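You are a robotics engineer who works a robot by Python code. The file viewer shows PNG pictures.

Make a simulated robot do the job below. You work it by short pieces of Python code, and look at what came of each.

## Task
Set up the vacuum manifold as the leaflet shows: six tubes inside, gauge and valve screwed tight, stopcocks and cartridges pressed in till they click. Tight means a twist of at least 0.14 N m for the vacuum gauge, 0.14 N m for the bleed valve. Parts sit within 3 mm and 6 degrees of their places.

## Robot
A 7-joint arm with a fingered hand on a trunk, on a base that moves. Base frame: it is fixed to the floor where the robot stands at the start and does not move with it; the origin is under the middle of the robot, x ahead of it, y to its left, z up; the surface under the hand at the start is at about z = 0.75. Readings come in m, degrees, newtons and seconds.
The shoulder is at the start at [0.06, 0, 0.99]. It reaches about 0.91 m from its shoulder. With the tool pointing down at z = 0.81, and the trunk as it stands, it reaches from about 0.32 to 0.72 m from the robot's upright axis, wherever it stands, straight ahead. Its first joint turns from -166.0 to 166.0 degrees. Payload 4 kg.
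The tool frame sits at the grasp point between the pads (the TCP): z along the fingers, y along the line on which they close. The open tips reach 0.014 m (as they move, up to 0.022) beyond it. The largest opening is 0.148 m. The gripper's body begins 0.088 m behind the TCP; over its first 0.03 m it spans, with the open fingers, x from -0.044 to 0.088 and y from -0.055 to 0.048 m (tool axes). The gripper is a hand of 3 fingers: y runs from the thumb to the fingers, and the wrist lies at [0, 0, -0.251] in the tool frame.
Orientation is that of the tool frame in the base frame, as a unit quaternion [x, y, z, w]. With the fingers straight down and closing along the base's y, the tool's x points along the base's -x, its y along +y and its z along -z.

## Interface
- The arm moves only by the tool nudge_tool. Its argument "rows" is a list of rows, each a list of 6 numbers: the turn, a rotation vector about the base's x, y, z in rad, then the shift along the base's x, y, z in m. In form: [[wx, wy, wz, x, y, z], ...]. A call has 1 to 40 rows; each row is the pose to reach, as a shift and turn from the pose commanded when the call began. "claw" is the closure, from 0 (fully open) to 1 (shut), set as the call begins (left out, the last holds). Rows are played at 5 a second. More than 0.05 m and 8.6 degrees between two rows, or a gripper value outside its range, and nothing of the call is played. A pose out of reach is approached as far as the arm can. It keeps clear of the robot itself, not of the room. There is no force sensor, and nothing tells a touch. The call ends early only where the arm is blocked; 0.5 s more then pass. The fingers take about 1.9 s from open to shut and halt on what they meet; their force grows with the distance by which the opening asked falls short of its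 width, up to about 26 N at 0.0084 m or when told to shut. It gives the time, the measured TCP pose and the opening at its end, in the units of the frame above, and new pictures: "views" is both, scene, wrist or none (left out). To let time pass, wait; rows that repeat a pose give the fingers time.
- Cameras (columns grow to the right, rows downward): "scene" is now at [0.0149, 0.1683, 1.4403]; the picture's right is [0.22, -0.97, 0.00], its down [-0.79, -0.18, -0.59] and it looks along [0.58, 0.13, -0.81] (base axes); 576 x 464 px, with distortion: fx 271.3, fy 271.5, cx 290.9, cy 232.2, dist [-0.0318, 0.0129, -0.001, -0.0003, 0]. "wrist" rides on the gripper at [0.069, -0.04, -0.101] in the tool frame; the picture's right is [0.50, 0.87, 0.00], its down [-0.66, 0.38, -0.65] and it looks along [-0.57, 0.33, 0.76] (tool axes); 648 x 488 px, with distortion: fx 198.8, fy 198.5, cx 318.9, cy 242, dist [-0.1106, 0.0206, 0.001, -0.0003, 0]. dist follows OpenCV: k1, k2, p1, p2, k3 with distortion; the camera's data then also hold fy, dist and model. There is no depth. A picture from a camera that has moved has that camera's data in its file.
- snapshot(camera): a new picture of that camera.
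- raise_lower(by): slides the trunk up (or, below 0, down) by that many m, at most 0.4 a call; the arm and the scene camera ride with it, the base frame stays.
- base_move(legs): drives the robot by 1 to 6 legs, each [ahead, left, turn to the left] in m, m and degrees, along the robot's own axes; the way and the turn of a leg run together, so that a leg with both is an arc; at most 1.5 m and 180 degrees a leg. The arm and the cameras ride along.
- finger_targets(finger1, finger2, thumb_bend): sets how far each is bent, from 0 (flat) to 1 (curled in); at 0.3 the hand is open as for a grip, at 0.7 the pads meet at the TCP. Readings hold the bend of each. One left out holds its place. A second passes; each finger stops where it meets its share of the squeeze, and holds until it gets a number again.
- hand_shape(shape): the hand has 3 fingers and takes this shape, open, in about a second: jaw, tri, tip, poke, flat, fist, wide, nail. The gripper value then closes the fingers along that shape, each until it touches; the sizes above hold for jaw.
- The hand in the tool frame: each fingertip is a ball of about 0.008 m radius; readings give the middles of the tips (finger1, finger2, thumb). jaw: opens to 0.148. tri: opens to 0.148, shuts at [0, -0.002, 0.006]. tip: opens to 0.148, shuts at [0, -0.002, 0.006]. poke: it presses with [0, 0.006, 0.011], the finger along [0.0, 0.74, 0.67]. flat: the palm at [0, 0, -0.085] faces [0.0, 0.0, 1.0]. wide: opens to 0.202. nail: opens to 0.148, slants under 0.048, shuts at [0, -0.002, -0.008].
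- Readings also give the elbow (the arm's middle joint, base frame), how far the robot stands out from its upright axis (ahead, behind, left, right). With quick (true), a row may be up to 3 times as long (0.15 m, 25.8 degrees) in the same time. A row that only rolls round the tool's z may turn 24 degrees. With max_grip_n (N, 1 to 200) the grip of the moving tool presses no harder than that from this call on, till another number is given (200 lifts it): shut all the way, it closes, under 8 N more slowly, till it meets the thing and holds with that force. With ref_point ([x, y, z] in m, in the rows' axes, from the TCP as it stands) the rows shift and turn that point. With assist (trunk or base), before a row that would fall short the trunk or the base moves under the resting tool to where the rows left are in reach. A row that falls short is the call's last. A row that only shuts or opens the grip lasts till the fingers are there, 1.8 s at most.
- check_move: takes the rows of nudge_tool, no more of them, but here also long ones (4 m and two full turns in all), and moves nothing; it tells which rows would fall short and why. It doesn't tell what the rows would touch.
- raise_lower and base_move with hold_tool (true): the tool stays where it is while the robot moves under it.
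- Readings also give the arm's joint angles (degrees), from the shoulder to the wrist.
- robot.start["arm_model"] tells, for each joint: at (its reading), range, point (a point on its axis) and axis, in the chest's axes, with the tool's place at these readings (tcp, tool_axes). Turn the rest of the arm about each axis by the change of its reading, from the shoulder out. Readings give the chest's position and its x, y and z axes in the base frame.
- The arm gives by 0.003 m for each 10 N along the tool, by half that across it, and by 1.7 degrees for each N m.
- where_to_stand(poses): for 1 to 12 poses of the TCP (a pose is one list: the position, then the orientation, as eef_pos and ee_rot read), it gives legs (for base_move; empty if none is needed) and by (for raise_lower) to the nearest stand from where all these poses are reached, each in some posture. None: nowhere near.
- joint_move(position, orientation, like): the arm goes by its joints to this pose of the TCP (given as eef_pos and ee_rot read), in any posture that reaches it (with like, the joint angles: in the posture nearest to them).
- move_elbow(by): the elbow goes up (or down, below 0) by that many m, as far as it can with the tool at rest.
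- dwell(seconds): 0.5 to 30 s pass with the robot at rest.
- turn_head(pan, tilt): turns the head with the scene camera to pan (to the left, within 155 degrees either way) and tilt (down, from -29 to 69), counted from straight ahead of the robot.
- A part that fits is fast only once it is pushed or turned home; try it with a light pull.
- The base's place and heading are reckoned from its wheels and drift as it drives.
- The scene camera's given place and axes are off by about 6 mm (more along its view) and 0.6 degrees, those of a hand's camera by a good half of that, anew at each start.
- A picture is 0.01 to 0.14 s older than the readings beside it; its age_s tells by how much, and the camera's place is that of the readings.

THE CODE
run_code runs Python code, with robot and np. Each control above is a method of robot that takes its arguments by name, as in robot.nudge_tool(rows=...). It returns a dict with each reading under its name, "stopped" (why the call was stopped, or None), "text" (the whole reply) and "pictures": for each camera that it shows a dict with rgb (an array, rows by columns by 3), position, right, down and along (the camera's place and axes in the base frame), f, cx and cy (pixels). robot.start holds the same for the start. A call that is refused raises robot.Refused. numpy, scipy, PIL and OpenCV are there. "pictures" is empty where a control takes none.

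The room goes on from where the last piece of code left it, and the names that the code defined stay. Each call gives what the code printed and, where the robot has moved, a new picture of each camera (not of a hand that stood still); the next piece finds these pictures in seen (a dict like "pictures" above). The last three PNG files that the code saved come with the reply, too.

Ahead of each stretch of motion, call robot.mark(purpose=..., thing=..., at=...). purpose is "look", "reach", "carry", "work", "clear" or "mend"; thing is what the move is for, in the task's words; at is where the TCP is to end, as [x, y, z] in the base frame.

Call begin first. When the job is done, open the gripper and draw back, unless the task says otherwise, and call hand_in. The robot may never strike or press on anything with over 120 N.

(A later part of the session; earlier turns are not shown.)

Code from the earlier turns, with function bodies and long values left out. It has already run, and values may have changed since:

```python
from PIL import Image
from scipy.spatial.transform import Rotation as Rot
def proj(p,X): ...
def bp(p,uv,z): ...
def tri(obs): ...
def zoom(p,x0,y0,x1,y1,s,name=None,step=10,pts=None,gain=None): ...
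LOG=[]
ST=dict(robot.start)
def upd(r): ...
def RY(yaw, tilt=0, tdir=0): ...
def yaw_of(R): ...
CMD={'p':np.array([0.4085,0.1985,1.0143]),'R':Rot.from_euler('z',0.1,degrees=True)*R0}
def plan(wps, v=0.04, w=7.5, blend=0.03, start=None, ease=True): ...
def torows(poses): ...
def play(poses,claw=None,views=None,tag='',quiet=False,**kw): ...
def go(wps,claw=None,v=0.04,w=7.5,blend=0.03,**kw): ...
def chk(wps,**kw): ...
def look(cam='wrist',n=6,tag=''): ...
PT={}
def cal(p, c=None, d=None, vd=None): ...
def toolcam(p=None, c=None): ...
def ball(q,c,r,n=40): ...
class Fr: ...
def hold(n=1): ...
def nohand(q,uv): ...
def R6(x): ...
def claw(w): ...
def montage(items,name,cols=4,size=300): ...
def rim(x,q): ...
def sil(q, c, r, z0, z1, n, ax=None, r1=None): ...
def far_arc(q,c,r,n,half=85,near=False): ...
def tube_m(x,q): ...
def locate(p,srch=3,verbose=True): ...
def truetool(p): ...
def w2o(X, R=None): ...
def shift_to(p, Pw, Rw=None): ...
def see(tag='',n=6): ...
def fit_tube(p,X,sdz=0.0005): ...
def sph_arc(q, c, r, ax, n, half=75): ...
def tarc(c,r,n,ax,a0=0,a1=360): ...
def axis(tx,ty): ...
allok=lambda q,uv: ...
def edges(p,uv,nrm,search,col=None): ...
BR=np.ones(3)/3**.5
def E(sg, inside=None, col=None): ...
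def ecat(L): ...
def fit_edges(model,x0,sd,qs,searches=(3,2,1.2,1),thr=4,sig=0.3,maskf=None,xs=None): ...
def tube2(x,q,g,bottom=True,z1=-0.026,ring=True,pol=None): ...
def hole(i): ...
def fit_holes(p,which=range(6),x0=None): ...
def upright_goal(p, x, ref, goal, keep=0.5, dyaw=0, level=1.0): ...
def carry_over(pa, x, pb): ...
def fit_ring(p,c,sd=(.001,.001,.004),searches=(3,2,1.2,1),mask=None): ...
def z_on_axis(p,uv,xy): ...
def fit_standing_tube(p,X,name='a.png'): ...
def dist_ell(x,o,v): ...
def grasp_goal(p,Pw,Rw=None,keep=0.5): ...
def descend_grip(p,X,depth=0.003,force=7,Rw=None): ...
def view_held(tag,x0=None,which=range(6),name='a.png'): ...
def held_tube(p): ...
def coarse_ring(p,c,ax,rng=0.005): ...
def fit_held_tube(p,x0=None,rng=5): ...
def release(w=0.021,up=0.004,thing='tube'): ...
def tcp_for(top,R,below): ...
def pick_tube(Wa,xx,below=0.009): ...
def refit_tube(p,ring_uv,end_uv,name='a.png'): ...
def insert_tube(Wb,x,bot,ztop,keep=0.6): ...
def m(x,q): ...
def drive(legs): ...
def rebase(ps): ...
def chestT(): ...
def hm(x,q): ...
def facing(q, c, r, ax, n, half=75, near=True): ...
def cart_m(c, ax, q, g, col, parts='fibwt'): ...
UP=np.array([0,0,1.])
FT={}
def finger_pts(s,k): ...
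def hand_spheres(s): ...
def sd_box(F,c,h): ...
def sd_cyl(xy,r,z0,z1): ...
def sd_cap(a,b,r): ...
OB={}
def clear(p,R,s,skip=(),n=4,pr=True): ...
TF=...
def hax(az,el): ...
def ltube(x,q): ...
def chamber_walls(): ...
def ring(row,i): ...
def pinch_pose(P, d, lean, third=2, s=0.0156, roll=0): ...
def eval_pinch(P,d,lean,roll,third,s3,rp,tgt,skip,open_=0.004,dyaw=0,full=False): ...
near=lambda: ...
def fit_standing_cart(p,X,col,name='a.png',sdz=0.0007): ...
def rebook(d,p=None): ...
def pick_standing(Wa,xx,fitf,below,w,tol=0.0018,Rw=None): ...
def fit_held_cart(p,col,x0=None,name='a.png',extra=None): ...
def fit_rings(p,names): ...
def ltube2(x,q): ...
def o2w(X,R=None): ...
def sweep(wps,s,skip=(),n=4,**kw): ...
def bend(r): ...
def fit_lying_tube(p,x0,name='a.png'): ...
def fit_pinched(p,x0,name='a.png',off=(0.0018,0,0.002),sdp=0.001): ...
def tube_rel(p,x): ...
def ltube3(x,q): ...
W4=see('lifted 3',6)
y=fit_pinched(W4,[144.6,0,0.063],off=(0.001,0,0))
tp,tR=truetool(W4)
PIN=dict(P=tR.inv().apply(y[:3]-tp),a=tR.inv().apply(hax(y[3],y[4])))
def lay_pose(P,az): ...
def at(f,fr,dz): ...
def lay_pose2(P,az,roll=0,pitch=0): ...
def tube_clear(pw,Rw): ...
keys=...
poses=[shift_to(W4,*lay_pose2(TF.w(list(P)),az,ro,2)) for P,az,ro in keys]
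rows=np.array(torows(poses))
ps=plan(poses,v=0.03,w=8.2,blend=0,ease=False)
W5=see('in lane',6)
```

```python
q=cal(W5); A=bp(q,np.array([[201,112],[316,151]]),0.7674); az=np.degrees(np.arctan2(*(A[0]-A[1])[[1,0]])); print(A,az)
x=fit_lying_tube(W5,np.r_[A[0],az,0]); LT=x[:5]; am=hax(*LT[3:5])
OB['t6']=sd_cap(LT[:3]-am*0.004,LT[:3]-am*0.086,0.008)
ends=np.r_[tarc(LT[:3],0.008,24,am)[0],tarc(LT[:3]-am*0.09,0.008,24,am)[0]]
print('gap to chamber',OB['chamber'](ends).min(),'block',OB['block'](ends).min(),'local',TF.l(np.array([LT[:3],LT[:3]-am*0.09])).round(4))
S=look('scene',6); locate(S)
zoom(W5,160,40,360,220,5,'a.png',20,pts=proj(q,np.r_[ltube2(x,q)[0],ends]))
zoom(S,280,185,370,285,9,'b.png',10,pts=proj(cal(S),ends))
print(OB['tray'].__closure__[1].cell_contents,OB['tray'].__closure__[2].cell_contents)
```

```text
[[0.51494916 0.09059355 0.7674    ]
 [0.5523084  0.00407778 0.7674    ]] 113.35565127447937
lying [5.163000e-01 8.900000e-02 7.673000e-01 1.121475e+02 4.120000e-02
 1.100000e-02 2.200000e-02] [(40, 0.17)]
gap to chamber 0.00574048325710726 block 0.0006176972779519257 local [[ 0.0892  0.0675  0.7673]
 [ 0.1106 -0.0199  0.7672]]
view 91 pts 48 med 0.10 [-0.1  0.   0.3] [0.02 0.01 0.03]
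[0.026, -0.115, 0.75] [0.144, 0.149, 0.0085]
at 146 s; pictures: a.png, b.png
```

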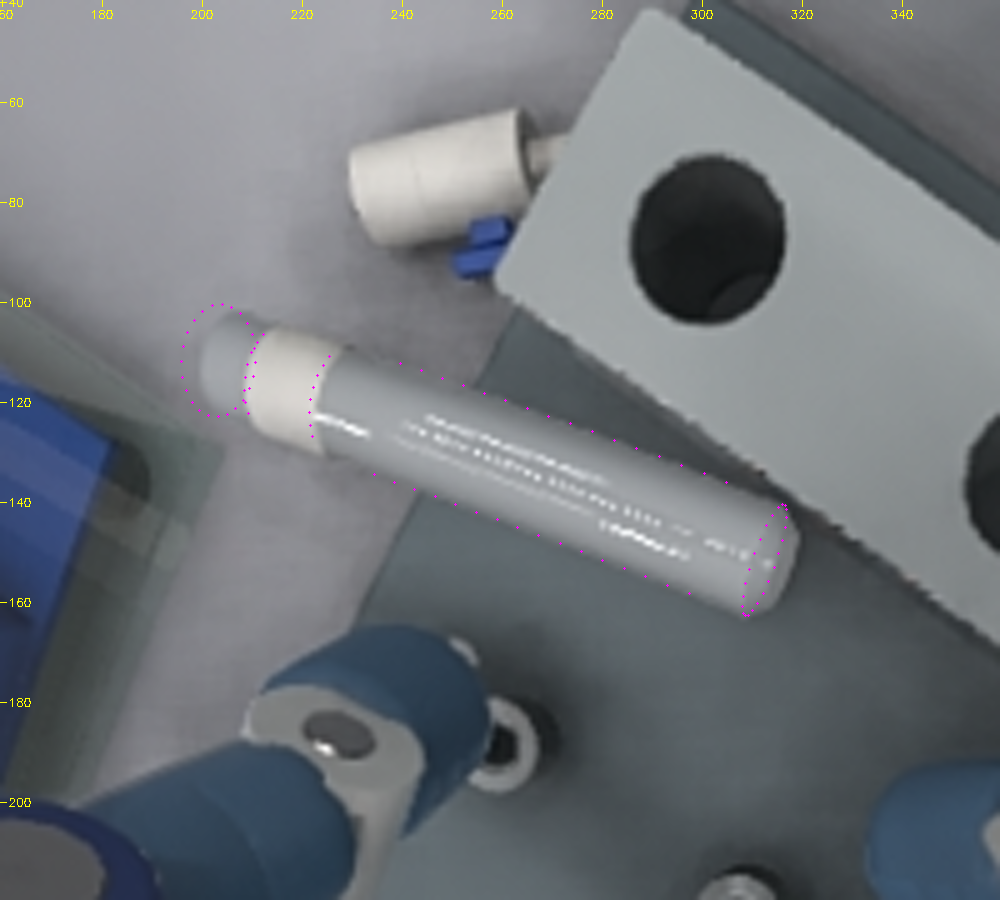

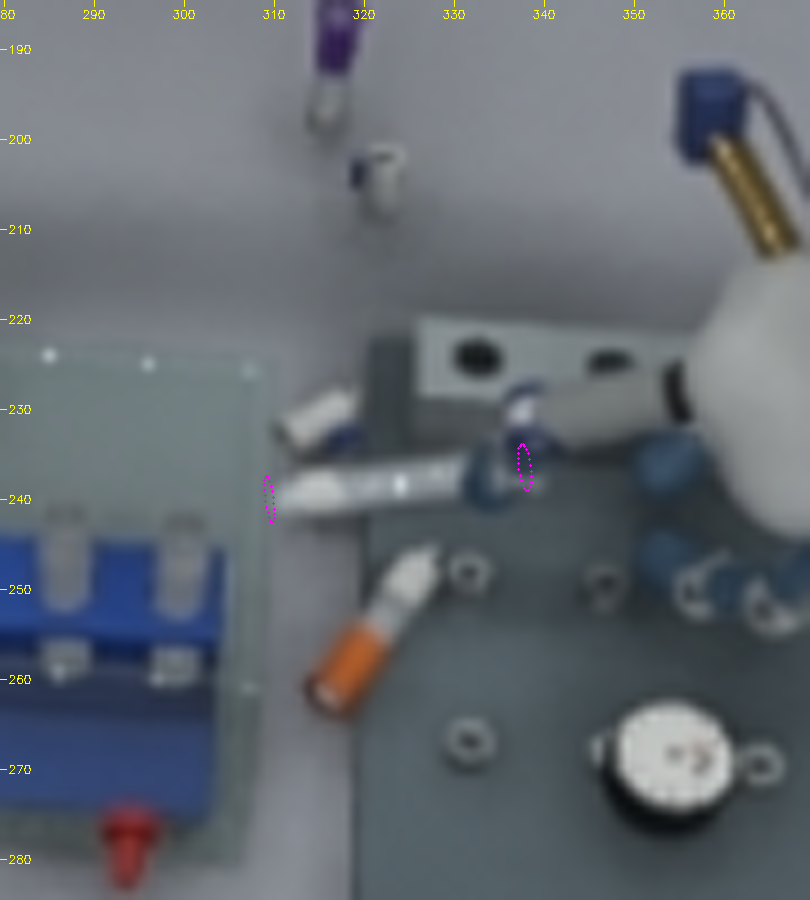

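```python
Rn=RY(-82); pn=np.array([0.515,-0.01,0.86])
robot.mark(purpose='mend',thing='tube',at=pn.tolist())
c=CMD['p'].copy()
wps=[(c+[-0.003,0,0.025],CMD['R']),(pn,Rn)]; sweep(wps,[0.0168,0.0168,0.052],skip=('t6',))
go(wps,v=0.03,blend=0.01)
r=robot.hand_shape(shape='nail'); upd(r); print(r['fingertips'],r['bend'],r['width'])
Wn0=look('wrist',3,'nail open')
r=play(hold(1),claw=claw(0.026),max_grip_n=200); print(r['fingertips'],r['bend'],r['width'])
Wn1=see('nail 26',6)
qt=toolcam(Wn1); pts=np.concatenate([ball(qt,np.array(t),0.008,24) for t in Wn1['tips']])
zoom(Wn1,120,130,520,390,3,'a.png',20,pts=pts,gain=True)
print(FT)
```

```text
[(12.5, 'ringB2', 'f2tip', 0.0), (13.3, 'block', 'f1tip', 0.0), (20.6, 'ringB3', 'f2tip', 0.0), (20.8, 'tray', 'f2tip', 0.0)]
t 148.8 cmd [ 0.515 -0.01   0.86 ] err mm [ 1.3 -1.5 -0.4] deg [-0.09  0.08  0.03] w 0.0469 J [-27.0, 23.4, -14.8, 106.1, 7.4, 51.4, 0.3] chest z 0.9899
[[0.0698, 0.0404, 0.0073], [-0.0707, 0.0393, 0.0061], [-0.0004, -0.0803, 0.0067]] [0.31, 0.3, 0.32] 0.1407
t 152.4 cmd [ 0.515 -0.01   0.86 ] err mm [ 1.3 -1.6 -0.4] deg [-0.09  0.08 -0.05] w 0.026 J [-26.9, 23.5, -14.9, 106.1, 7.4, 51.5, 0.3] chest z 0.9899
[[0.0171, 0.0097, -0.008], [-0.018, 0.0096, -0.0083], [0.0002, -0.0205, -0.0086]] [0.69, 0.69, 0.56] 0.026
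view 93 pts 6 med 0.23 [-0.5 -0.8 -0. ] [-0.01 -0.01 -0.02]
{'open': (array([ 0.0828,  0.0773, -0.0198,  0.0658, -0.0495]), array([ 0.08134199,  0.0772    , -0.0203    ,  0.0666    , -0.0505    ])), 'half': (array([ 0.0361,  0.0441, -0.0185,  0.0607, -0.0464]), array([ 0.03608462,  0.0509    , -0.015     ,  0.0593    , -0.0462    ])), 'shut': (array([ 0.0142,  0.0257, -0.0173,  0.0469, -0.0418]), array([ 0.01192686,  0.0299    , -0.0142    ,  0.0442    , -0.0424    ]))}
at 152 s; pictures: scene, wrist, a.png
```

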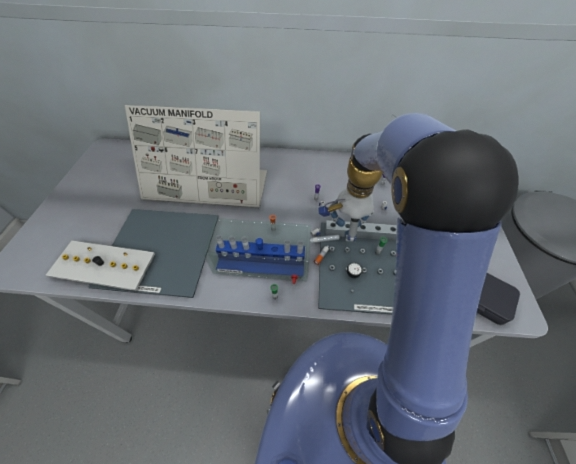

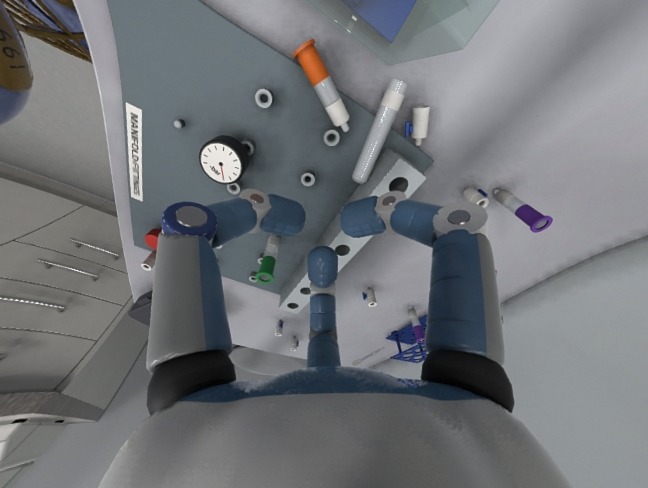

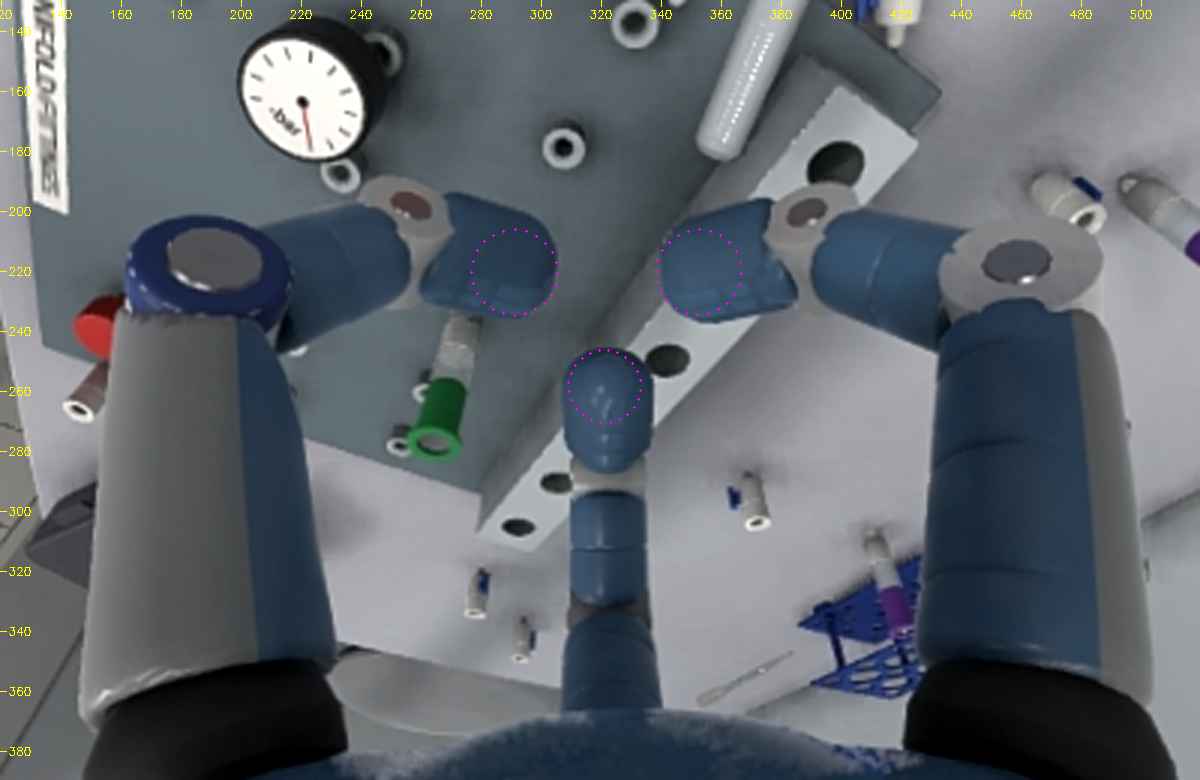

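```python
print({k:v.round(3) for k,v in PT.items() if not k.startswith(('r','lid'))})
Xs=np.array([0.560,0.078,0.758]); Xt=np.array([0.662,0.082,0.772])
montage([(LOG[i],Xs,0.025,None) for i in (75,76,83,89,90,93,74,80)]+[(LOG[i],Xt,0.028,None) for i in (75,78,80,93)],'a.png',4,300)
```

```text
{'post': array([0.465, 0.543, 0.85 ]), 'footBR': array([0.483, 0.107, 0.754]), 'footBL': array([0.45 , 0.334, 0.754]), 'footFR': array([0.399, 0.096, 0.755]), 'footFL': array([0.365, 0.322, 0.752]), 'orange1': array([0.537, 0.21 , 0.821]), 'purple1': array([0.698, 0.101, 0.821]), 'green1': array([0.317, 0.146, 0.822]), 'gauge': array([ 0.435, -0.052,  0.792]), 'leafBR': array([0.618, 0.283, 0.758]), 'leafBL': array([0.556, 0.698, 0.758]), 'matFR': array([0.266, 0.363, 0.757]), 'matBR': array([0.551, 0.405, 0.756]), 'botBLo': array([0.463, 0.356, 0.756]), 'Lknob': array([0.627, 0.395, 0.801]), 'Lvalve': array([0.641, 0.369, 0.817]), 'Lp3': array([0.693, 0.432, 0.926]), 'Lp1': array([0.666, 0.632, 0.925]), 'Lfin': array([0.585, 0.57 , 0.773]), 'L0': array([0.677, 0.499, 0.912]), 'L1': array([0.64 , 0.432, 0.833]), 'L2': array([0.639, 0.661, 0.89 ]), 'L3': array([0.671, 0.47 , 0.893]), 'L4': array([0.636, 0.465, 0.833]), 'L5': array([0.627, 0.397, 0.8  ]), 'L6': array([0.657, 0.597, 0.903]), 'L7': array([0.724, 0.435, 0.979]), 'L8': array([0.672, 0.442, 0.889]), 'L9': array([0.623, 0.432, 0.802]), 'L10': array([0.614, 0.582, 0.825]), 'L11': array([0.631, 0.49 , 0.832]), 'L12': array([0.612, 0.612, 0.829]), 'L13': array([0.63 , 0.373, 0.8  ]), 'L14': array([0.619, 0.345, 0.774]), 'L15': array([0.662, 0.459, 0.876]), 'L16': array([0.652, 0.623, 0.903]), 'L17': array([0.599, 0.592, 0.803]), 'L18': array([0.654, 0.563, 0.89 ]), 'L19': array([0.634, 0.342, 0.798]), 'L20': array([0.686,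 0.443, 0.914]), 'L21': array([0.682, 0.469, 0.914]), 'L22': array([0.663, 0.633, 0.923]), 'L23': array([0.711, 0.491, 0.969]), 'L24': array([0.682, 0.427, 0.903]), 'L25': array([0.602, 0.567, 0.8  ]), 'L26': array([0.7  , 0.583, 0.957]), 'L27': array([0.69 , 0.414, 0.914]), 'L28': array([0.654, 0.477, 0.868]), 'L29': array([0.641, 0.365, 0.816]), 'lab1': array([0.26 , 0.464, 0.759]), 'lab2': array([ 0.341, -0.076,  0.759]), 'lab3': array([ 0.352, -0.166,  0.752]), 'th1': array([0.571, 0.028, 0.794]), 'th2': array([ 0.578, -0.017,  0.794]), 'th3': array([ 0.585, -0.062,  0.794]), 'th4': array([ 0.592, -0.108,  0.794])}
at 152 s; pictures: a.png
```

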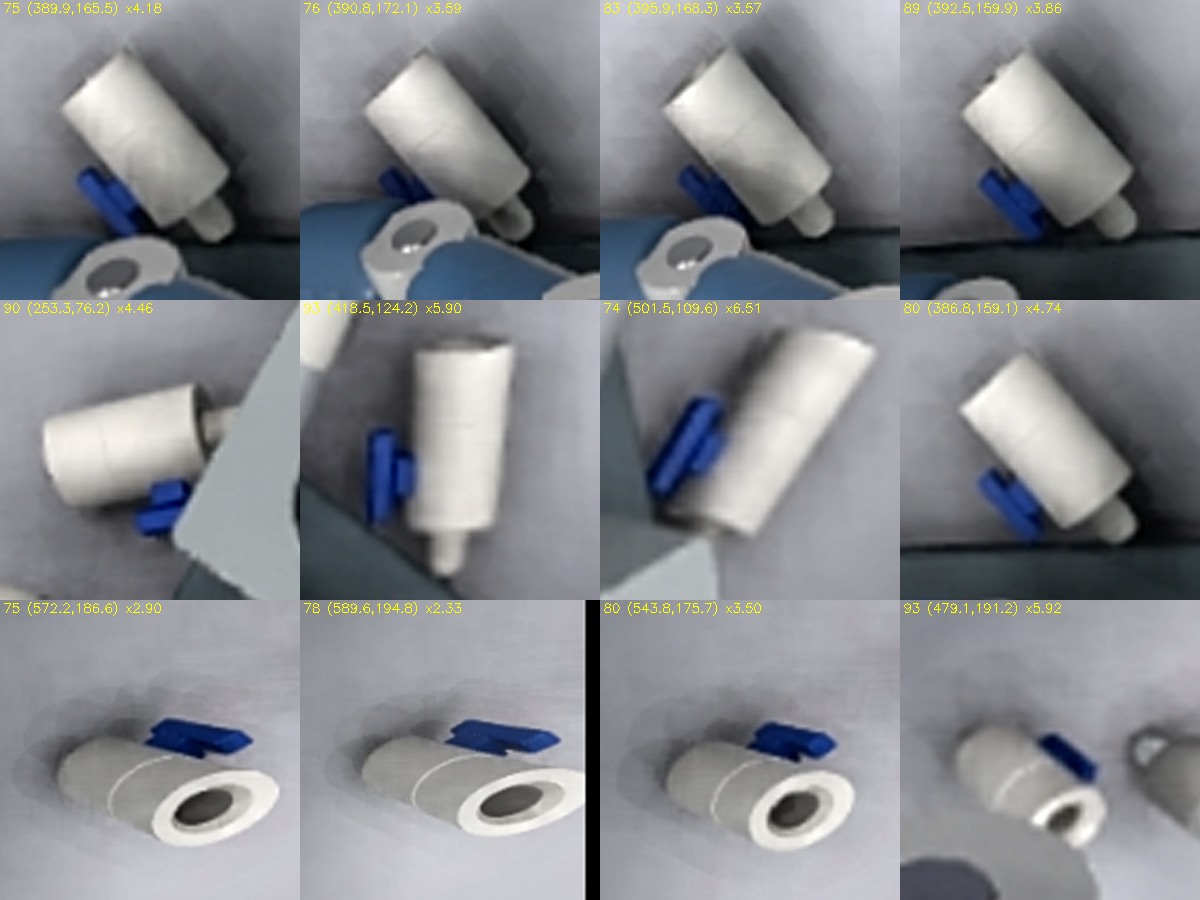

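```python
def lsc_m(x,q,tip=True):
    ax=hax(x[3],x[4]); c=np.array(x[:3]); rb,Lb,rt,L=x[5:9]; mid=c-ax*Lb/2
    v=q['position']-c; up_=v@ax>0; dn=(q['position']-(c-ax*Lb))@ax<0
    s=sil(q,c,rb,-Lb+0.002,-0.002,10,ax)
    Ls=[E(k,mid,BR) for k in s]+[E(facing(q,c,rb,ax,8,60,not up_),mid,BR),E(facing(q,c-ax*Lb,rb,ax,8,60,True),mid,BR)]
    if tip: Ls+=[E(k,c-ax*(L+Lb)/2,BR) for k in sil(q,c,rt,-L+0.002,-Lb-0.002,4,ax)]+[E(facing(q,c-ax*L,rt,ax,3,30,True),mid,BR)]
    return ecat(Ls)
ids=(75,76,83,89,80,93,74)
x,sd,st=fit_edges(lsc_m,[0.5495,0.0885,0.758,138,0,0.007,0.027,0.0024,0.035],[.002,.002,.002,3,.5,.001,.002,.0005,.002],[cal(LOG[i]) for i in ids],searches=(3,2,1.2,1),maskf=nohand,thr=4)
print(x.round(4),sd.round(4),st); LS=x
montage([(LOG[i],Xs,0.025,lambda q:lsc_m(x,q)[0]) for i in ids+(90,)],'a.png',4,300)
# handle ends
def m2(i,px,half=0.025,size=300,X=Xs):
    q=cal(LOG[i]); uv=proj(q,X)[0]; h=max(np.linalg.norm(proj(q,X+q['right']*half)[0]-uv),np.linalg.norm(proj(q,X+q['down']*half)[0]-uv),6); s=size/(2*h); return q,uv+(np.array(px)-size/2)/s
ax=hax(*x[3:5]); n_=np.cross(UP,ax)
for obs in ([m2(89,(87,175)),m2(93,(81,130)),m2(74,(108,102)),m2(80,(86,175))],[m2(89,(137,235)),m2(93,(80,222)),m2(74,(55,190)),m2(80,(133,236))]):
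    X,e=tri(obs); print(((X-x[:3])@ax*1000).round(1),((X-x[:3])@n_*1000).round(1),X.round(4),e)
print(TF.l(np.array([x[:3],x[:3]-ax*x[6],x[:3]-ax*x[8]])).round(4))
```

```text
[ 5.494000e-01  8.810000e-02  7.584000e-01  1.384431e+02 -4.199000e-01
  6.900000e-03  2.540000e-02  2.900000e-03  3.310000e-02] [0.000e+00 0.000e+00 1.000e-04 1.188e-01 3.708e-01 0.000e+00 1.000e-04
 0.000e+00 1.000e-04] [(47, 0.23), (32, 0.15), (37, 0.47), (47, 0.13), (47, 0.14), (41, 0.23), (34, 0.36)]
-10.8 10.9 [0.5503 0.0728 0.7559] [array([-0.1,  0.2]), array([0.2, 0.2]), array([-0.1, -0.2]), array([ 0.1, -0.1])]
-24.1 11.4 [0.5599 0.0636 0.7573] [array([-0.1, -0. ]), array([-0.4, -0.3]), array([0.2, 0.1]), array([0.4, 0.1])]
[[0.1218 0.0618 0.7584]
 [0.1382 0.0424 0.7586]
 [0.1431 0.0365 0.7587]]
at 152 s; pictures: a.png
```

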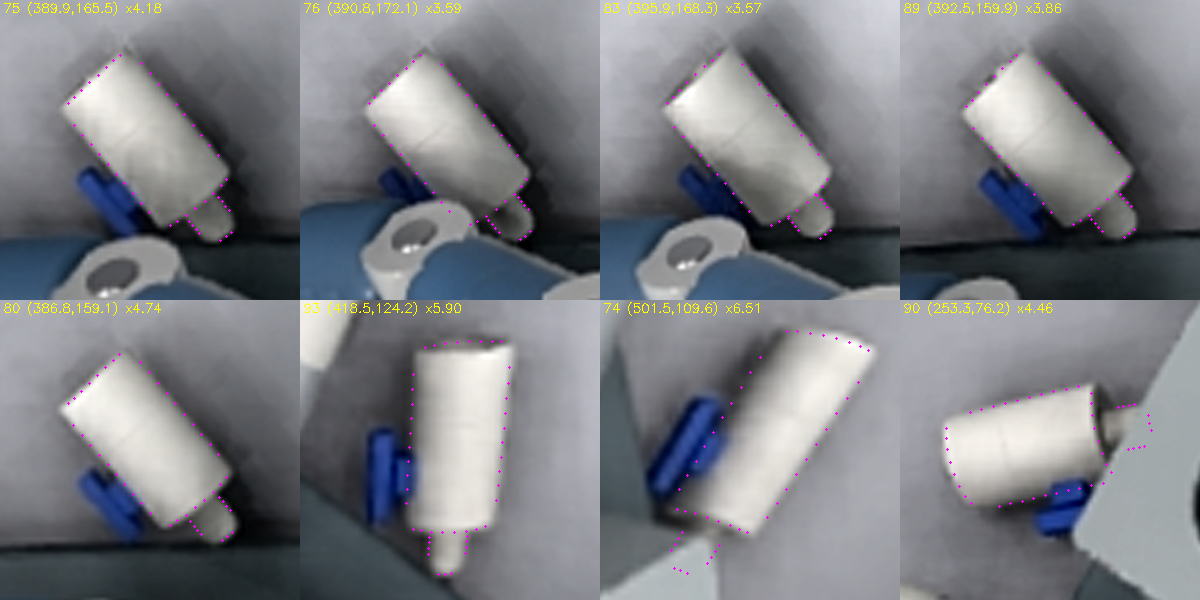

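```python
LFF=Fr(0.618,0.283,8.5)
def sd_leaf(X):
    L=LFF.l(X); d1=(0.57*(L[:,2]-0.758)-L[:,0])/1.151
    q=np.c_[d1,-L[:,1],L[:,1]-0.42,L[:,2]-1.03]; return np.linalg.norm(np.maximum(q,0),axis=1)+np.minimum(q.max(1),0)
OB['leaflet']=sd_leaf
OB['s1']=sd_cyl(np.array([0.662,0.082]),0.013,0.75,0.786)
OB['tray']=sd_box(TF,np.array([0.026,-0.115,0.75]),np.array([0.144,0.149,0.0094]))
asx=hax(*LS[3:5]); Cs=LS[:3]-asx*0.0127; ns=np.cross(UP,asx)
OB['lyingSC']=sd_cap(LS[:3]-asx*0.003,LS[:3]-asx*0.024,0.007)
Rd=RY(LS[3]+90-30-360); print(yaw_of(Rd))
rr=0.0120; off=rr/4; zt=0.7584+np.sqrt(0.015**2-(0.75*rr)**2)-0.002
P0=np.r_[(Cs-ns*off)[:2],zt+0.0058]; P1=P0+TF.w([0.030,0.056,0])-TF.w([0,0,0]); print(P0,P1)
for P in (P0,(P0+P1)/2,P1): clear(P,Rd,rr,n=6)
ph,Rh=w2o(P0+[0,0,0.02],Rd)
wps=[(ph+[0,0,0.06],Rh),(ph,Rh,0.02)]
sweep(wps,0.03,n=5); print(chk(wps))
# pusher: thumb, hand open
def pusher(T,az,lean,r,k=2):
    R=RY(az-(150,30,270)[k],lean,az+180); return np.array(T)-R.apply(finger_pts(r,k)[0]),R
for r_,lean in ((0.082,22),(0.065,28),(0.05,33)):
  for loc in ((0.073,0.047),(0.095,0.047),(0.112,0.055)):
    p,R=pusher(TF.w([*loc,0.7674]),98.4,lean,r_); print(r_,loc,end=' '); clear(p,R,r_,skip=('t6','lyingSC'),n=4)
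```

```text
-161.55690043349904
[0.56093834 0.0819181  0.7742    ] [0.58245849 0.1416917  0.7742    ]
[(-2.2, 'lyingSC', 'f1tip'), (4.7, 't6', 'f2tip'), (6.7, 'tray', 'f2tip'), (7.5, 'block', 'f2mid'), (8.9, 'table', 'f1tip'), (9.6, 'chamber', 'palm')]
[(6.1, 'lyingSC', 'f2tip'), (8.9, 'table', 'f1tip'), (20.7, 'chamber', 'palm'), (20.7, 't6', 'f2tip'), (28.7, 'block', 'f2mid'), (29.7, 'tray', 'f2tip')]
[(8.9, 'table', 'f1tip'), (19.5, 'o1', 'thmid'), (28.5, 'lyingSC', 'f2tip'), (35.0, 'chamber', 'palm'), (41.0, 't6', 'f2mid'), (45.9, 's1', 'f1mid')]
[(7.7, 't6', 'f2tip', 0.98), (9.3, 'block', 'f2tip', 0.98), (9.8, 'chamber', 'thtip', 0.64), (20.5, 'tray', 'f2tip', 0.98), (22.3, 'lyingSC', 'f1tip', 0.98)]
every row is in reach
fingertips at the last pose, as now bent (base frame): [[0.582, 0.077, 0.802], [0.549, 0.066, 0.802], [0.556, 0.101, 0.802]]
0.082 (0.073, 0.047) [(5.7, 'chamber', 'thmid'), (6.8, 'tray', 'thtip'), (7.9, 'table', 'thtip'), (10.7, 'block', 'f1tip')]
0.082 (0.095, 0.047) [(6.8, 'tray', 'thtip'), (7.9, 'table', 'thtip'), (12.8, 'chamber', 'thmid'), (15.3, 'block', 'f1tip')]
0.082 (0.112, 0.055) [(7.9, 'table', 'thtip'), (14.0, 'tray', 'thtip'), (20.2, 'chamber', 'palm'), (28.0, 'block', 'f1tip')]
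0.065 (0.073, 0.047) [(-15.6, 'chamber', 'thprox'), (6.8, 'tray', 'thtip'), (7.9, 'table', 'thtip'), (10.4, 'block', 'f1tip')]
0.065 (0.095, 0.047) [(0.6, 'chamber', 'palm'), (6.8, 'tray', 'thtip'), (7.9, 'table', 'thtip'), (10.4, 'block', 'f1tip')]
0.065 (0.112, 0.055) [(5.3, 'chamber', 'palm'), (7.9, 'table', 'thtip'), (14.0, 'tray', 'thtip'), (16.5, 'block', 'f1tip')]
0.05 (0.073, 0.047) [(-15.8, 'chamber', 'thprox'), (5.7, 'block', 'f1tip'), (6.8, 'tray', 'thtip'), (7.9, 'table', 'thtip')]
0.05 (0.095, 0.047) [(-9.9, 'chamber', 'palm'), (5.4, 'block', 'f1tip'), (6.8, 'tray', 'thtip'), (7.9, 'table', 'thtip')]
0.05 (0.112, 0.055) [(-3.8, 'chamber', 'palm'), (5.8, 'block', 'f1tip'), (7.9, 'table', 'thtip'), (14.0, 'tray', 'thtip')]
at 152 s; pictures: scene, wrist
```

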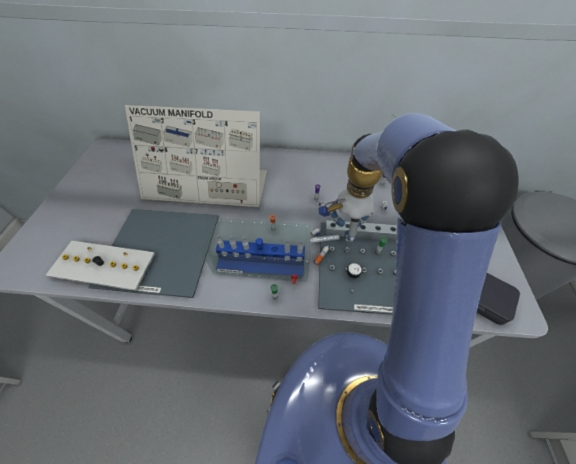

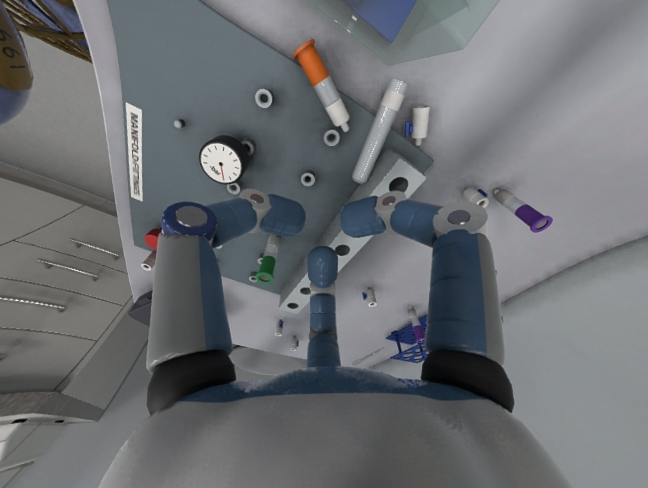

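```python
def tube_at(azl,beyond=0.045):
    a=hax(azl+TF.yaw,0); n=np.cross(UP,a); return TF.w([0.119,0.019,0.7674])+n*0.0085+a*beyond,a
OBs=dict(OB); OB['lyingSC']=sd_cap(LS[:3]-asx*0.003+P1-P0,LS[:3]-asx*0.024+P1-P0,0.007)
for azl in (70,62,55):
  mo,a=tube_at(azl); OB['t6']=sd_cap(mo-a*0.004,mo-a*0.086,0.008)
  for third in (0,1,2):
    for lean in (45,):
      p,R=pinch_pose(mo-a*0.010+[0,0,-0.004],-a,lean,third,0.0135)
      o=clear(p,R,0.022,pr=False)
      print(azl,third,lean,round(yaw_of(R)),p.round(3),o[:6])
      if azl==62: print('   ',robot.check_move(rows=torows([(w2o(p)+[0,0,0.08],w2o(p,R)[1]),w2o(p,R)]))['text'][:330])
OB.update(OBs)
print(ST['arm_model'])
```

```text
70 0 45 101 [0.551 0.081 0.772] [(-0.2, 't6', 'f1tip'), (0.9, 'table', 'f2tip'), (8.0, 'o1', 'palm'), (8.4, 'block', 'f1tip'), (8.5, 'chamber', 'f2mid'), (8.6, 'tray', 'thtip')]
70 1 45 -124 [0.551 0.081 0.772] [(-0.2, 't6', 'f2tip'), (0.9, 'table', 'f1tip'), (7.5, 'chamber', 'thmid'), (8.0, 'o1', 'palm'), (8.4, 'block', 'f2tip'), (8.6, 'tray', 'f1tip')]
70 2 45 -12 [0.551 0.081 0.772] [(-4.2, 'chamber', 'cam'), (-0.2, 't6', 'thtip'), (0.9, 'table', 'f1tip'), (8.0, 'o1', 'palm'), (8.5, 'block', 'thtip'), (8.6, 'tray', 'f2tip')]
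62 0 45 93 [0.556 0.081 0.772] [(-0.2, 't6', 'f1tip'), (0.9, 'table', 'f2tip'), (5.1, 'tray', 'thtip'), (8.4, 'block', 'f1tip'), (19.0, 'o1', 'palm'), (20.5, 'chamber', 'f2tip')]
    would fall short: row 2 (row 2: joint 6, 7 at its end (1 is at the shoulder); short by 0.02 m and 0.0 degrees; another posture of the arm reaches the last pose; with assist the robot looks for a place from which the rows are in reach)
fingertips at the last pose, as now bent (base frame): [[0.555, 0.072, 0.792], [0.546, 0.099, 0
62 1 45 -132 [0.556 0.081 0.772] [(-0.2, 't6', 'f2tip'), (0.9, 'table', 'f1tip'), (5.1, 'tray', 'f1tip'), (8.4, 'block', 'f2tip'), (19.0, 'o1', 'palm'), (21.0, 'lyingSC', 'f1mid')]
    every row is in reach
fingertips at the last pose, as now bent (base frame): [[0.579, 0.086, 0.771], [0.555, 0.072, 0.792], [0.546, 0.099, 0.77]]
62 2 45 -20 [0.556 0.081 0.772] [(-2.6, 'chamber', 'cam'), (-0.2, 't6', 'thtip'), (0.9, 'table', 'f1tip'), (5.1, 'tray', 'f2tip'), (8.5, 'block', 'thtip'), (19.0, 'o1', 'palm')]
    every row is in reach
fingertips at the last pose, as now bent (base frame): [[0.546, 0.098, 0.771], [0.579, 0.086, 0.771], [0.555, 0.072, 0.793]]
55 0 45 86 [0.561 0.08  0.772] [(-0.2, 't6', 'f1tip'), (0.9, 'table', 'f2tip'), (1.6, 'tray', 'thtip'), (8.3, 'block', 'f1tip'), (19.6, 's1', 'thmid'), (21.0, 'lyingSC', 'f2mid')]
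55 1 45 -139 [0.561 0.08  0.772] [(-0.2, 't6', 'f2tip'), (0.9, 'table', 'f1tip'), (1.6, 'tray', 'f1tip'), (8.3, 'block', 'f2tip'), (20.6, 's1', 'f1mid'), (20.9, 'lyingSC', 'thmid')]
55 2 45 -27 [0.561 0.08  0.772] [(-0.2, 't6', 'thtip'), (0.9, 'table', 'f1tip'), (1.6, 'tray', 'f2tip'), (6.2, 'chamber', 'cam'), (8.4, 'block', 'thtip'), (20.6, 's1', 'f2mid')]
{'at': [-18.02, 1.54, -13.6, 105.64, 0.39, 72.87, -85.68], 'range': [[-164.0, 164.0], [-84.0, 118.0], [-147.0, 147.0], [2.0, 147.0], [-164.0, 164.0], [-115.0, 115.0], [-172.0, 172.0]], 'point': [[0.06, -0.0001, -0.1617], [0.06, -0.0001, 0.0002], [0.0626, 0.0008, 0.1011], [0.105, 0.0055, 0.3357], [0.2143, 0.014, 0.3401], [0.4238, 0.0298, 0.2753], [0.4238, 0.0299, 0.2053]], 'axis': [[0.0, 0.0001, -1.0], [-0.3094, 0.9509, 0.0001], [0.0256, 0.0083, 0.9996], [-0.0772, 0.997, -0.0063], [0.9529, 0.072, -0.2946], [-0.0753, 0.9972, 0.0002], [-0.0001, 0.0002, -1.0]], 'slides': [False, False, False, False, False, False, False], 'tcp': [0.4238, 0.0299, 0.0247], 'tool_axes': [[-1.0, 0.0001, 0.0001], [0.0001, 1.0, 0.0002], [-0.0001, 0.0002, -1.0]]}
at 152 s; pictures: scene, wrist
```

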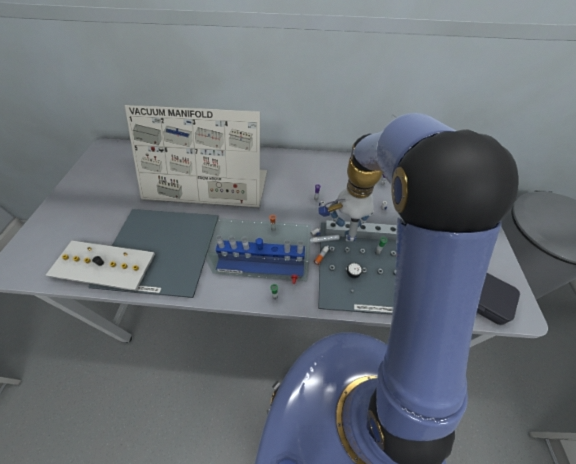

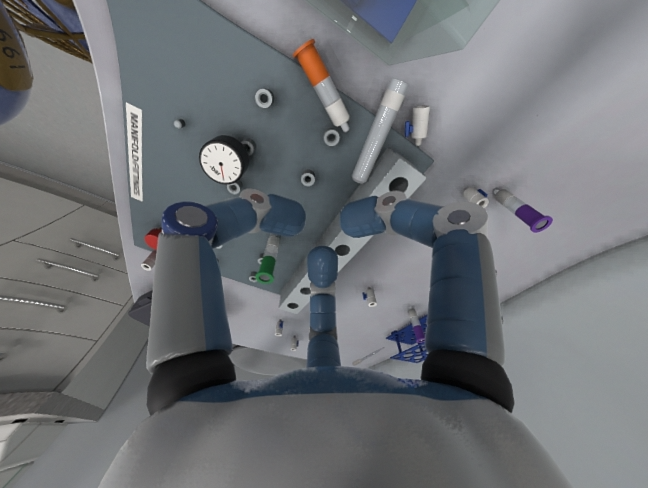

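```python
ph,Rh=w2o(P0+[0,0,0.010],Rd)
robot.mark(purpose='mend',thing='stopcock',at=ph.tolist())
r=robot.hand_shape(shape='jaw'); upd(r)
c=CMD['p'].copy()
wps=[(c+[0.02,0.02,0.015],RY(-115)),(ph+[0.004,-0.01,0.075],RY(-150)),(ph+[0,0,0.03],Rh,0.025),(ph,Rh,0.012)]
ps=plan(wps,v=0.025,w=7.5,blend=0.02); print(len(ps))
for i,(p_,R_) in enumerate(ps):
    s_=max(0.012,0.082-0.074*max(0,(i+1)*0.2-0.3)/1.9); o=clear(*o2w(p_,R_),s_,pr=False)[0]; print(i,round(s_,3),o,end='; ')
```

```text
15
0 0.082 (41.8, 'chamber', 'f1tip'); 1 0.078 (45.2, 'g2', 'f2tip'); 2 0.07 (48.8, 'g2', 'f2tip'); 3 0.063 (54.4, 'chamber', 'thtip'); 4 0.055 (45.7, 'chamber', 'thtip'); 5 0.047 (36.3, 'chamber', 'thtip'); 6 0.039 (25.4, 'chamber', 'thtip'); 7 0.031 (21.0, 'chamber', 'thtip'); 8 0.024 (26.7, 'chamber', 'thtip'); 9 0.016 (34.0, 'chamber', 'thmid'); 10 0.012 (32.0, 'block', 'f2tip'); 11 0.012 (21.2, 'block', 'f2tip'); 12 0.012 (15.8, 'block', 'f2tip'); 13 0.012 (10.7, 'block', 'f2tip'); 14 0.012 (6.3, 'lyingSC', 'f1tip');
at 153 s; pictures: scene, wrist
```

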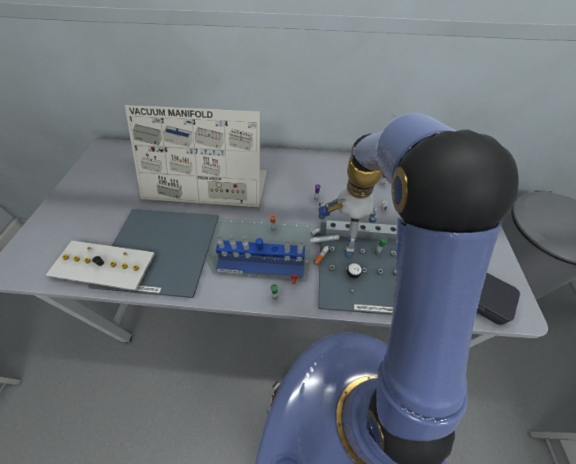

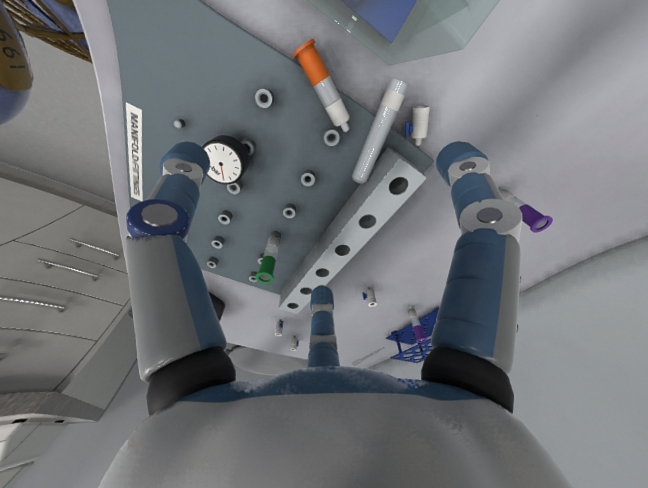

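```python
play(ps,claw=claw(0.008),max_grip_n=200)
W=see('over lying SC',6); print(ST['fingertips'])
def fit_lsc(p,x0,name='a.png',sd=(.002,.002,.0003,4,.3),srch=(3,2,1.2,1)):
    q=cal(p); g=LS[5:9]
    x,s,st=fit_edges(lambda x,q:lsc_m(np.r_[x,g],q),x0[:5],sd,[q],searches=srch,maskf=nohand,thr=4); print('SC',x.round(4),st)
    uv=proj(q,x[:3]-hax(*x[3:5])*0.015)[0]; zoom(p,uv[0]-60,uv[1]-55,uv[0]+60,uv[1]+55,7,name,20,pts=proj(q,lsc_m(np.r_[x,g],q)[0])); return x
x=fit_lsc(W,LS); tube_rel(W,x); print(P0)
```

```text
t 156.7 cmd [0.5624 0.0827 0.7842] err mm [1.2 0.6 1.9] deg [-0.24  0.08  0.2 ] w 0.0086 J [-42.5, 43.8, -27.3, 90.3, 23.6, 51.9, 78.1] chest z 0.9888
view 94 pts 5 med 0.15 [-0.3  0.4 -0.3] [ 0.02 -0.02  0.01]
[[0.0098, 0.0059, 0.0057], [-0.0096, 0.0055, 0.0055], [0.0006, -0.0132, 0.0063]]
SC [ 5.494000e-01  8.810000e-02  7.584000e-01  1.384431e+02 -4.199000e-01] [(0, None)]
true [0.5624 0.0823 0.7847] tips lateral [ -9.8   6.8 -11.3] along [-23.7 -13.7  -2.5] z [0.779  0.7792 0.7783]
[0.56093834 0.0819181  0.7742    ]
at 157 s; pictures: scene, wrist, a.png
```

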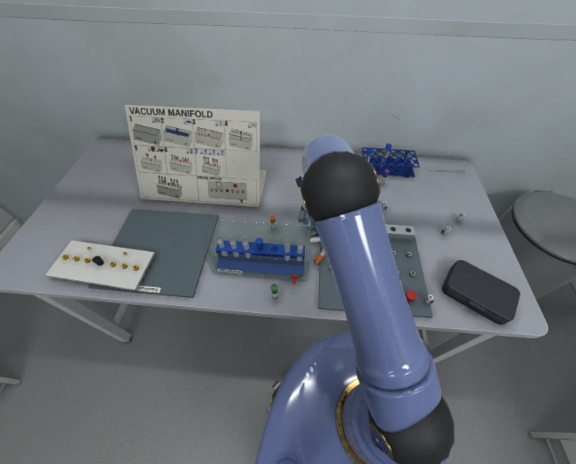

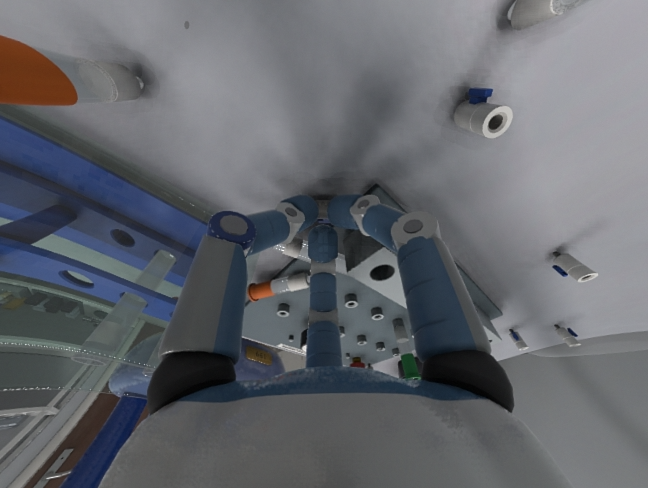

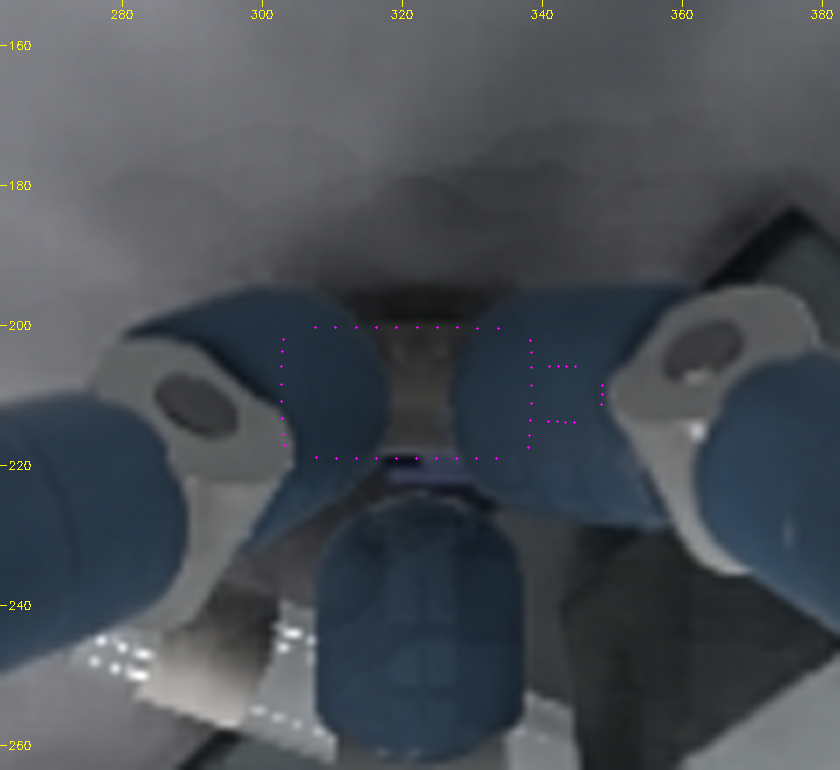

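```python
pc,R=grasp_goal(W,P0+ns*0.0005,None,keep=0.7); d=P1-P0
robot.mark(purpose='mend',thing='stopcock',at=(pc+d).tolist())
go([(pc,R)],v=0.005)
Wa=see('on SC',3); print(ST['fingertips']); tube_rel(Wa,LS)
```

```text
t 157.6 cmd [0.561  0.0821 0.7739] err mm [ 1.2 -1.3 -0.8] deg [-0.24  0.08  0.2 ] w 0.0087 J [-42.1, 44.6, -26.9, 91.0, 24.1, 50.5, 77.5] chest z 0.9888
view 95 pts 6 med 0.14 [-0.4  0.3  0.1] [ 0.    0.   -0.01]
[[0.0105, 0.0061, 0.0055], [-0.0096, 0.0055, 0.0055], [-0.0002, -0.0116, 0.0061]]
true [0.5612 0.0796 0.7735] tips lateral [-7.5  9.7 -7. ] along [-25.1 -14.5  -4.4] z [0.768  0.7681 0.7674]
at 158 s; pictures: scene, wrist
```

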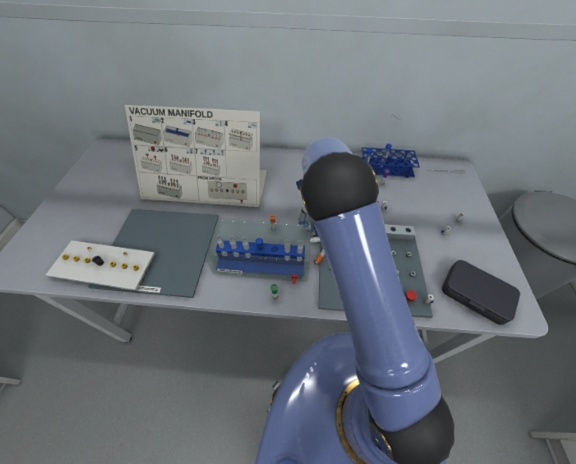

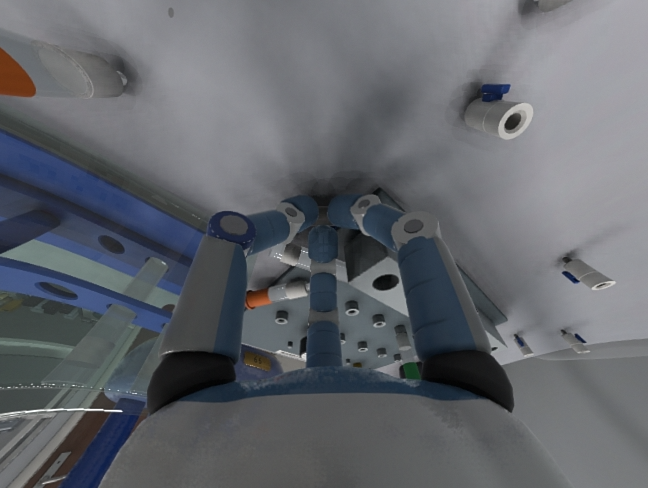

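```python
c=CMD['p'].copy()+[0,0,0.0005]
go([(c+d*0.35,CMD['R'])],v=0.007)
Wb=see('SC slid',4); print(ST['fingertips']); xs=LS.copy(); xs[:3]+=truetool(Wb)[0]-truetool(Wa)[0]; xs[2]=LS[2]; tube_rel(Wb,xs)
a=zoom(Wa,270,165,380,275,5,None,20,gain=True); b=zoom(Wb,270,165,380,275,5,None,20,gain=True); Image.fromarray(np.hstack([a,b])).save('a.png')
```

```text
t 158.8 cmd [0.5686 0.103  0.7744] err mm [ 2.1 -1.8 -0.2] deg [-0.26  0.19  0.32] w 0.0078 J [-43.1, 46.6, -26.7, 86.6, 24.0, 52.8, 80.0] chest z 0.9888
view 96 pts 4 med 0.26 [ 1.  -0.5 -0.6] [ 0.01 -0.03  0.02]
[[0.0105, 0.0061, 0.0055], [-0.0114, 0.0062, 0.0059], [-0.0004, -0.011, 0.0061]]
true [0.5684 0.1008 0.7744] tips lateral [-7.5 11.6 -6.5] along [-25.1 -14.3  -4.8] z [0.7689 0.7686 0.7682]
at 159 s; pictures: scene, wrist, a.png
```

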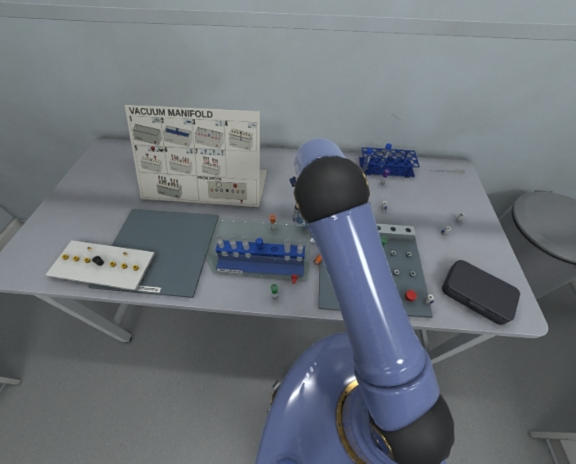

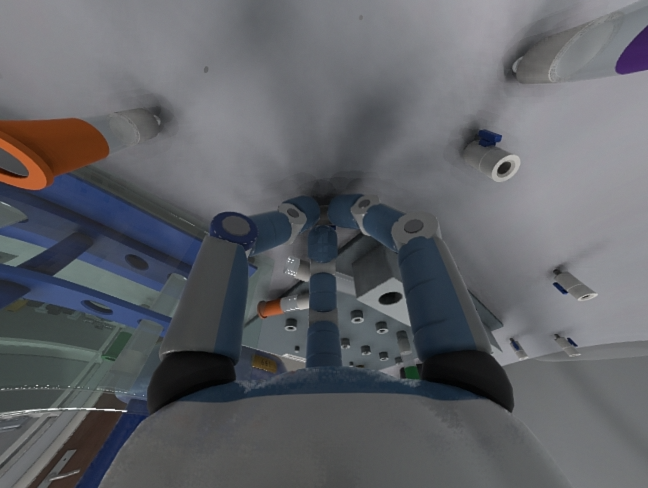

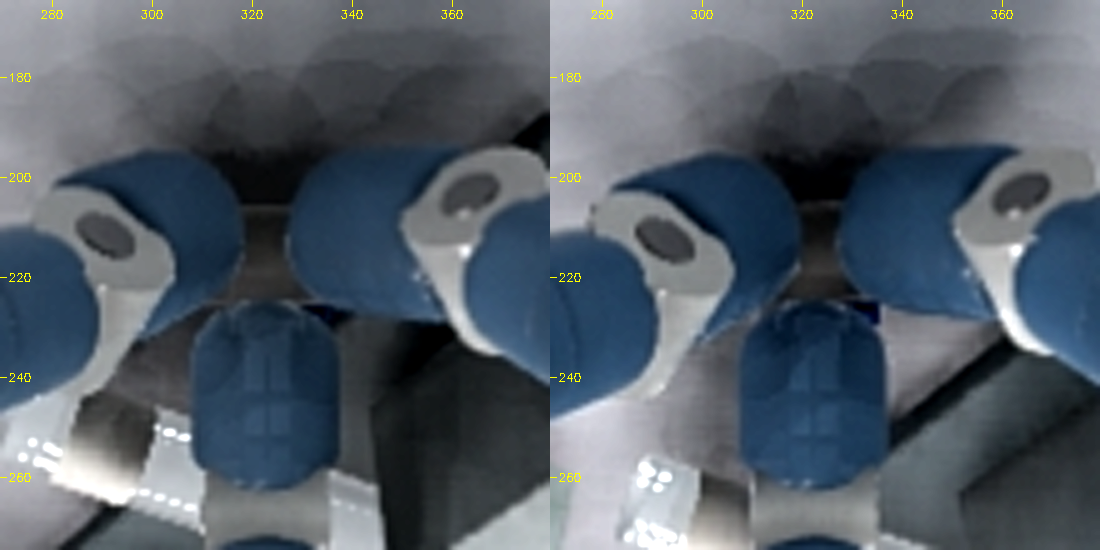

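```python
go([(c+d,CMD['R'])],v=0.009)
c2=CMD['p'].copy()
robot.mark(purpose='mend',thing='tube',at=(c2+[0,0,0.04]).tolist())
go([(c2+[0,0,0.008],CMD['R'],0.005),(c2+[-0.005,-0.02,0.05],CMD['R'])],v=0.02,blend=0.004)
W=see('SC left',6); xs=LS.copy(); xs[:3]+=d; x=fit_lsc(W,xs,srch=(5,3,2,1.2,1),sd=(.003,.003,.0003,5,.3))
zoom(W,150,100,500,380,3,'b.png',20)
def sweep2(ps,s0,s1,skip=(),n=4):
    best={}; P=[(CMD['p'],CMD['R'])]+list(ps)
    for i in range(len(ps)):
        for f in (0.33,0.67,1):
            p_=P[i][0]+(P[i+1][0]-P[i][0])*f; R_=Rot.from_rotvec((P[i+1][1]*P[i][1].inv()).as_rotvec()*f)*P[i][1]
            for lag in (-0.3,0.3):
                t=max(0,(i+f)*0.2-lag); s_=s0+np.sign(s1-s0)*min(abs(s1-s0),0.074*t/1.9)
                for dd,k,nm in clear(*o2w(p_,R_),s_,skip,pr=False):
                    if k not in best or dd<best[k][0]: best[k]=(dd,k,nm,i)
    print(len(ps),sorted(best.values())[:n])
```

```text
t 160.3 cmd [0.5826 0.1419 0.7744] err mm [ 1.9 -1.7 -0.4] deg [-0.24  0.08  0.2 ] w 0.0078 J [-44.3, 51.0, -26.2, 77.8, 24.0, 56.9, 84.5] chest z 0.9888
t 161.7 cmd [0.5776 0.1219 0.8244] err mm [-0.8 -0.6  0.6] deg [-0.23 -0.04  0.32] w 0.0071 J [-44.4, 44.3, -27.8, 80.8, 21.9, 60.4, 83.6] chest z 0.9888
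view 97 pts 5 med 0.16 [ 0.5  0.8 -1. ] [ 0.02 -0.02  0.03]
SC [  0.5675   0.145    0.7587 140.6048  -0.4658] [(46, 0.27)]
at 162 s; pictures: scene, wrist, a.png, b.png
```

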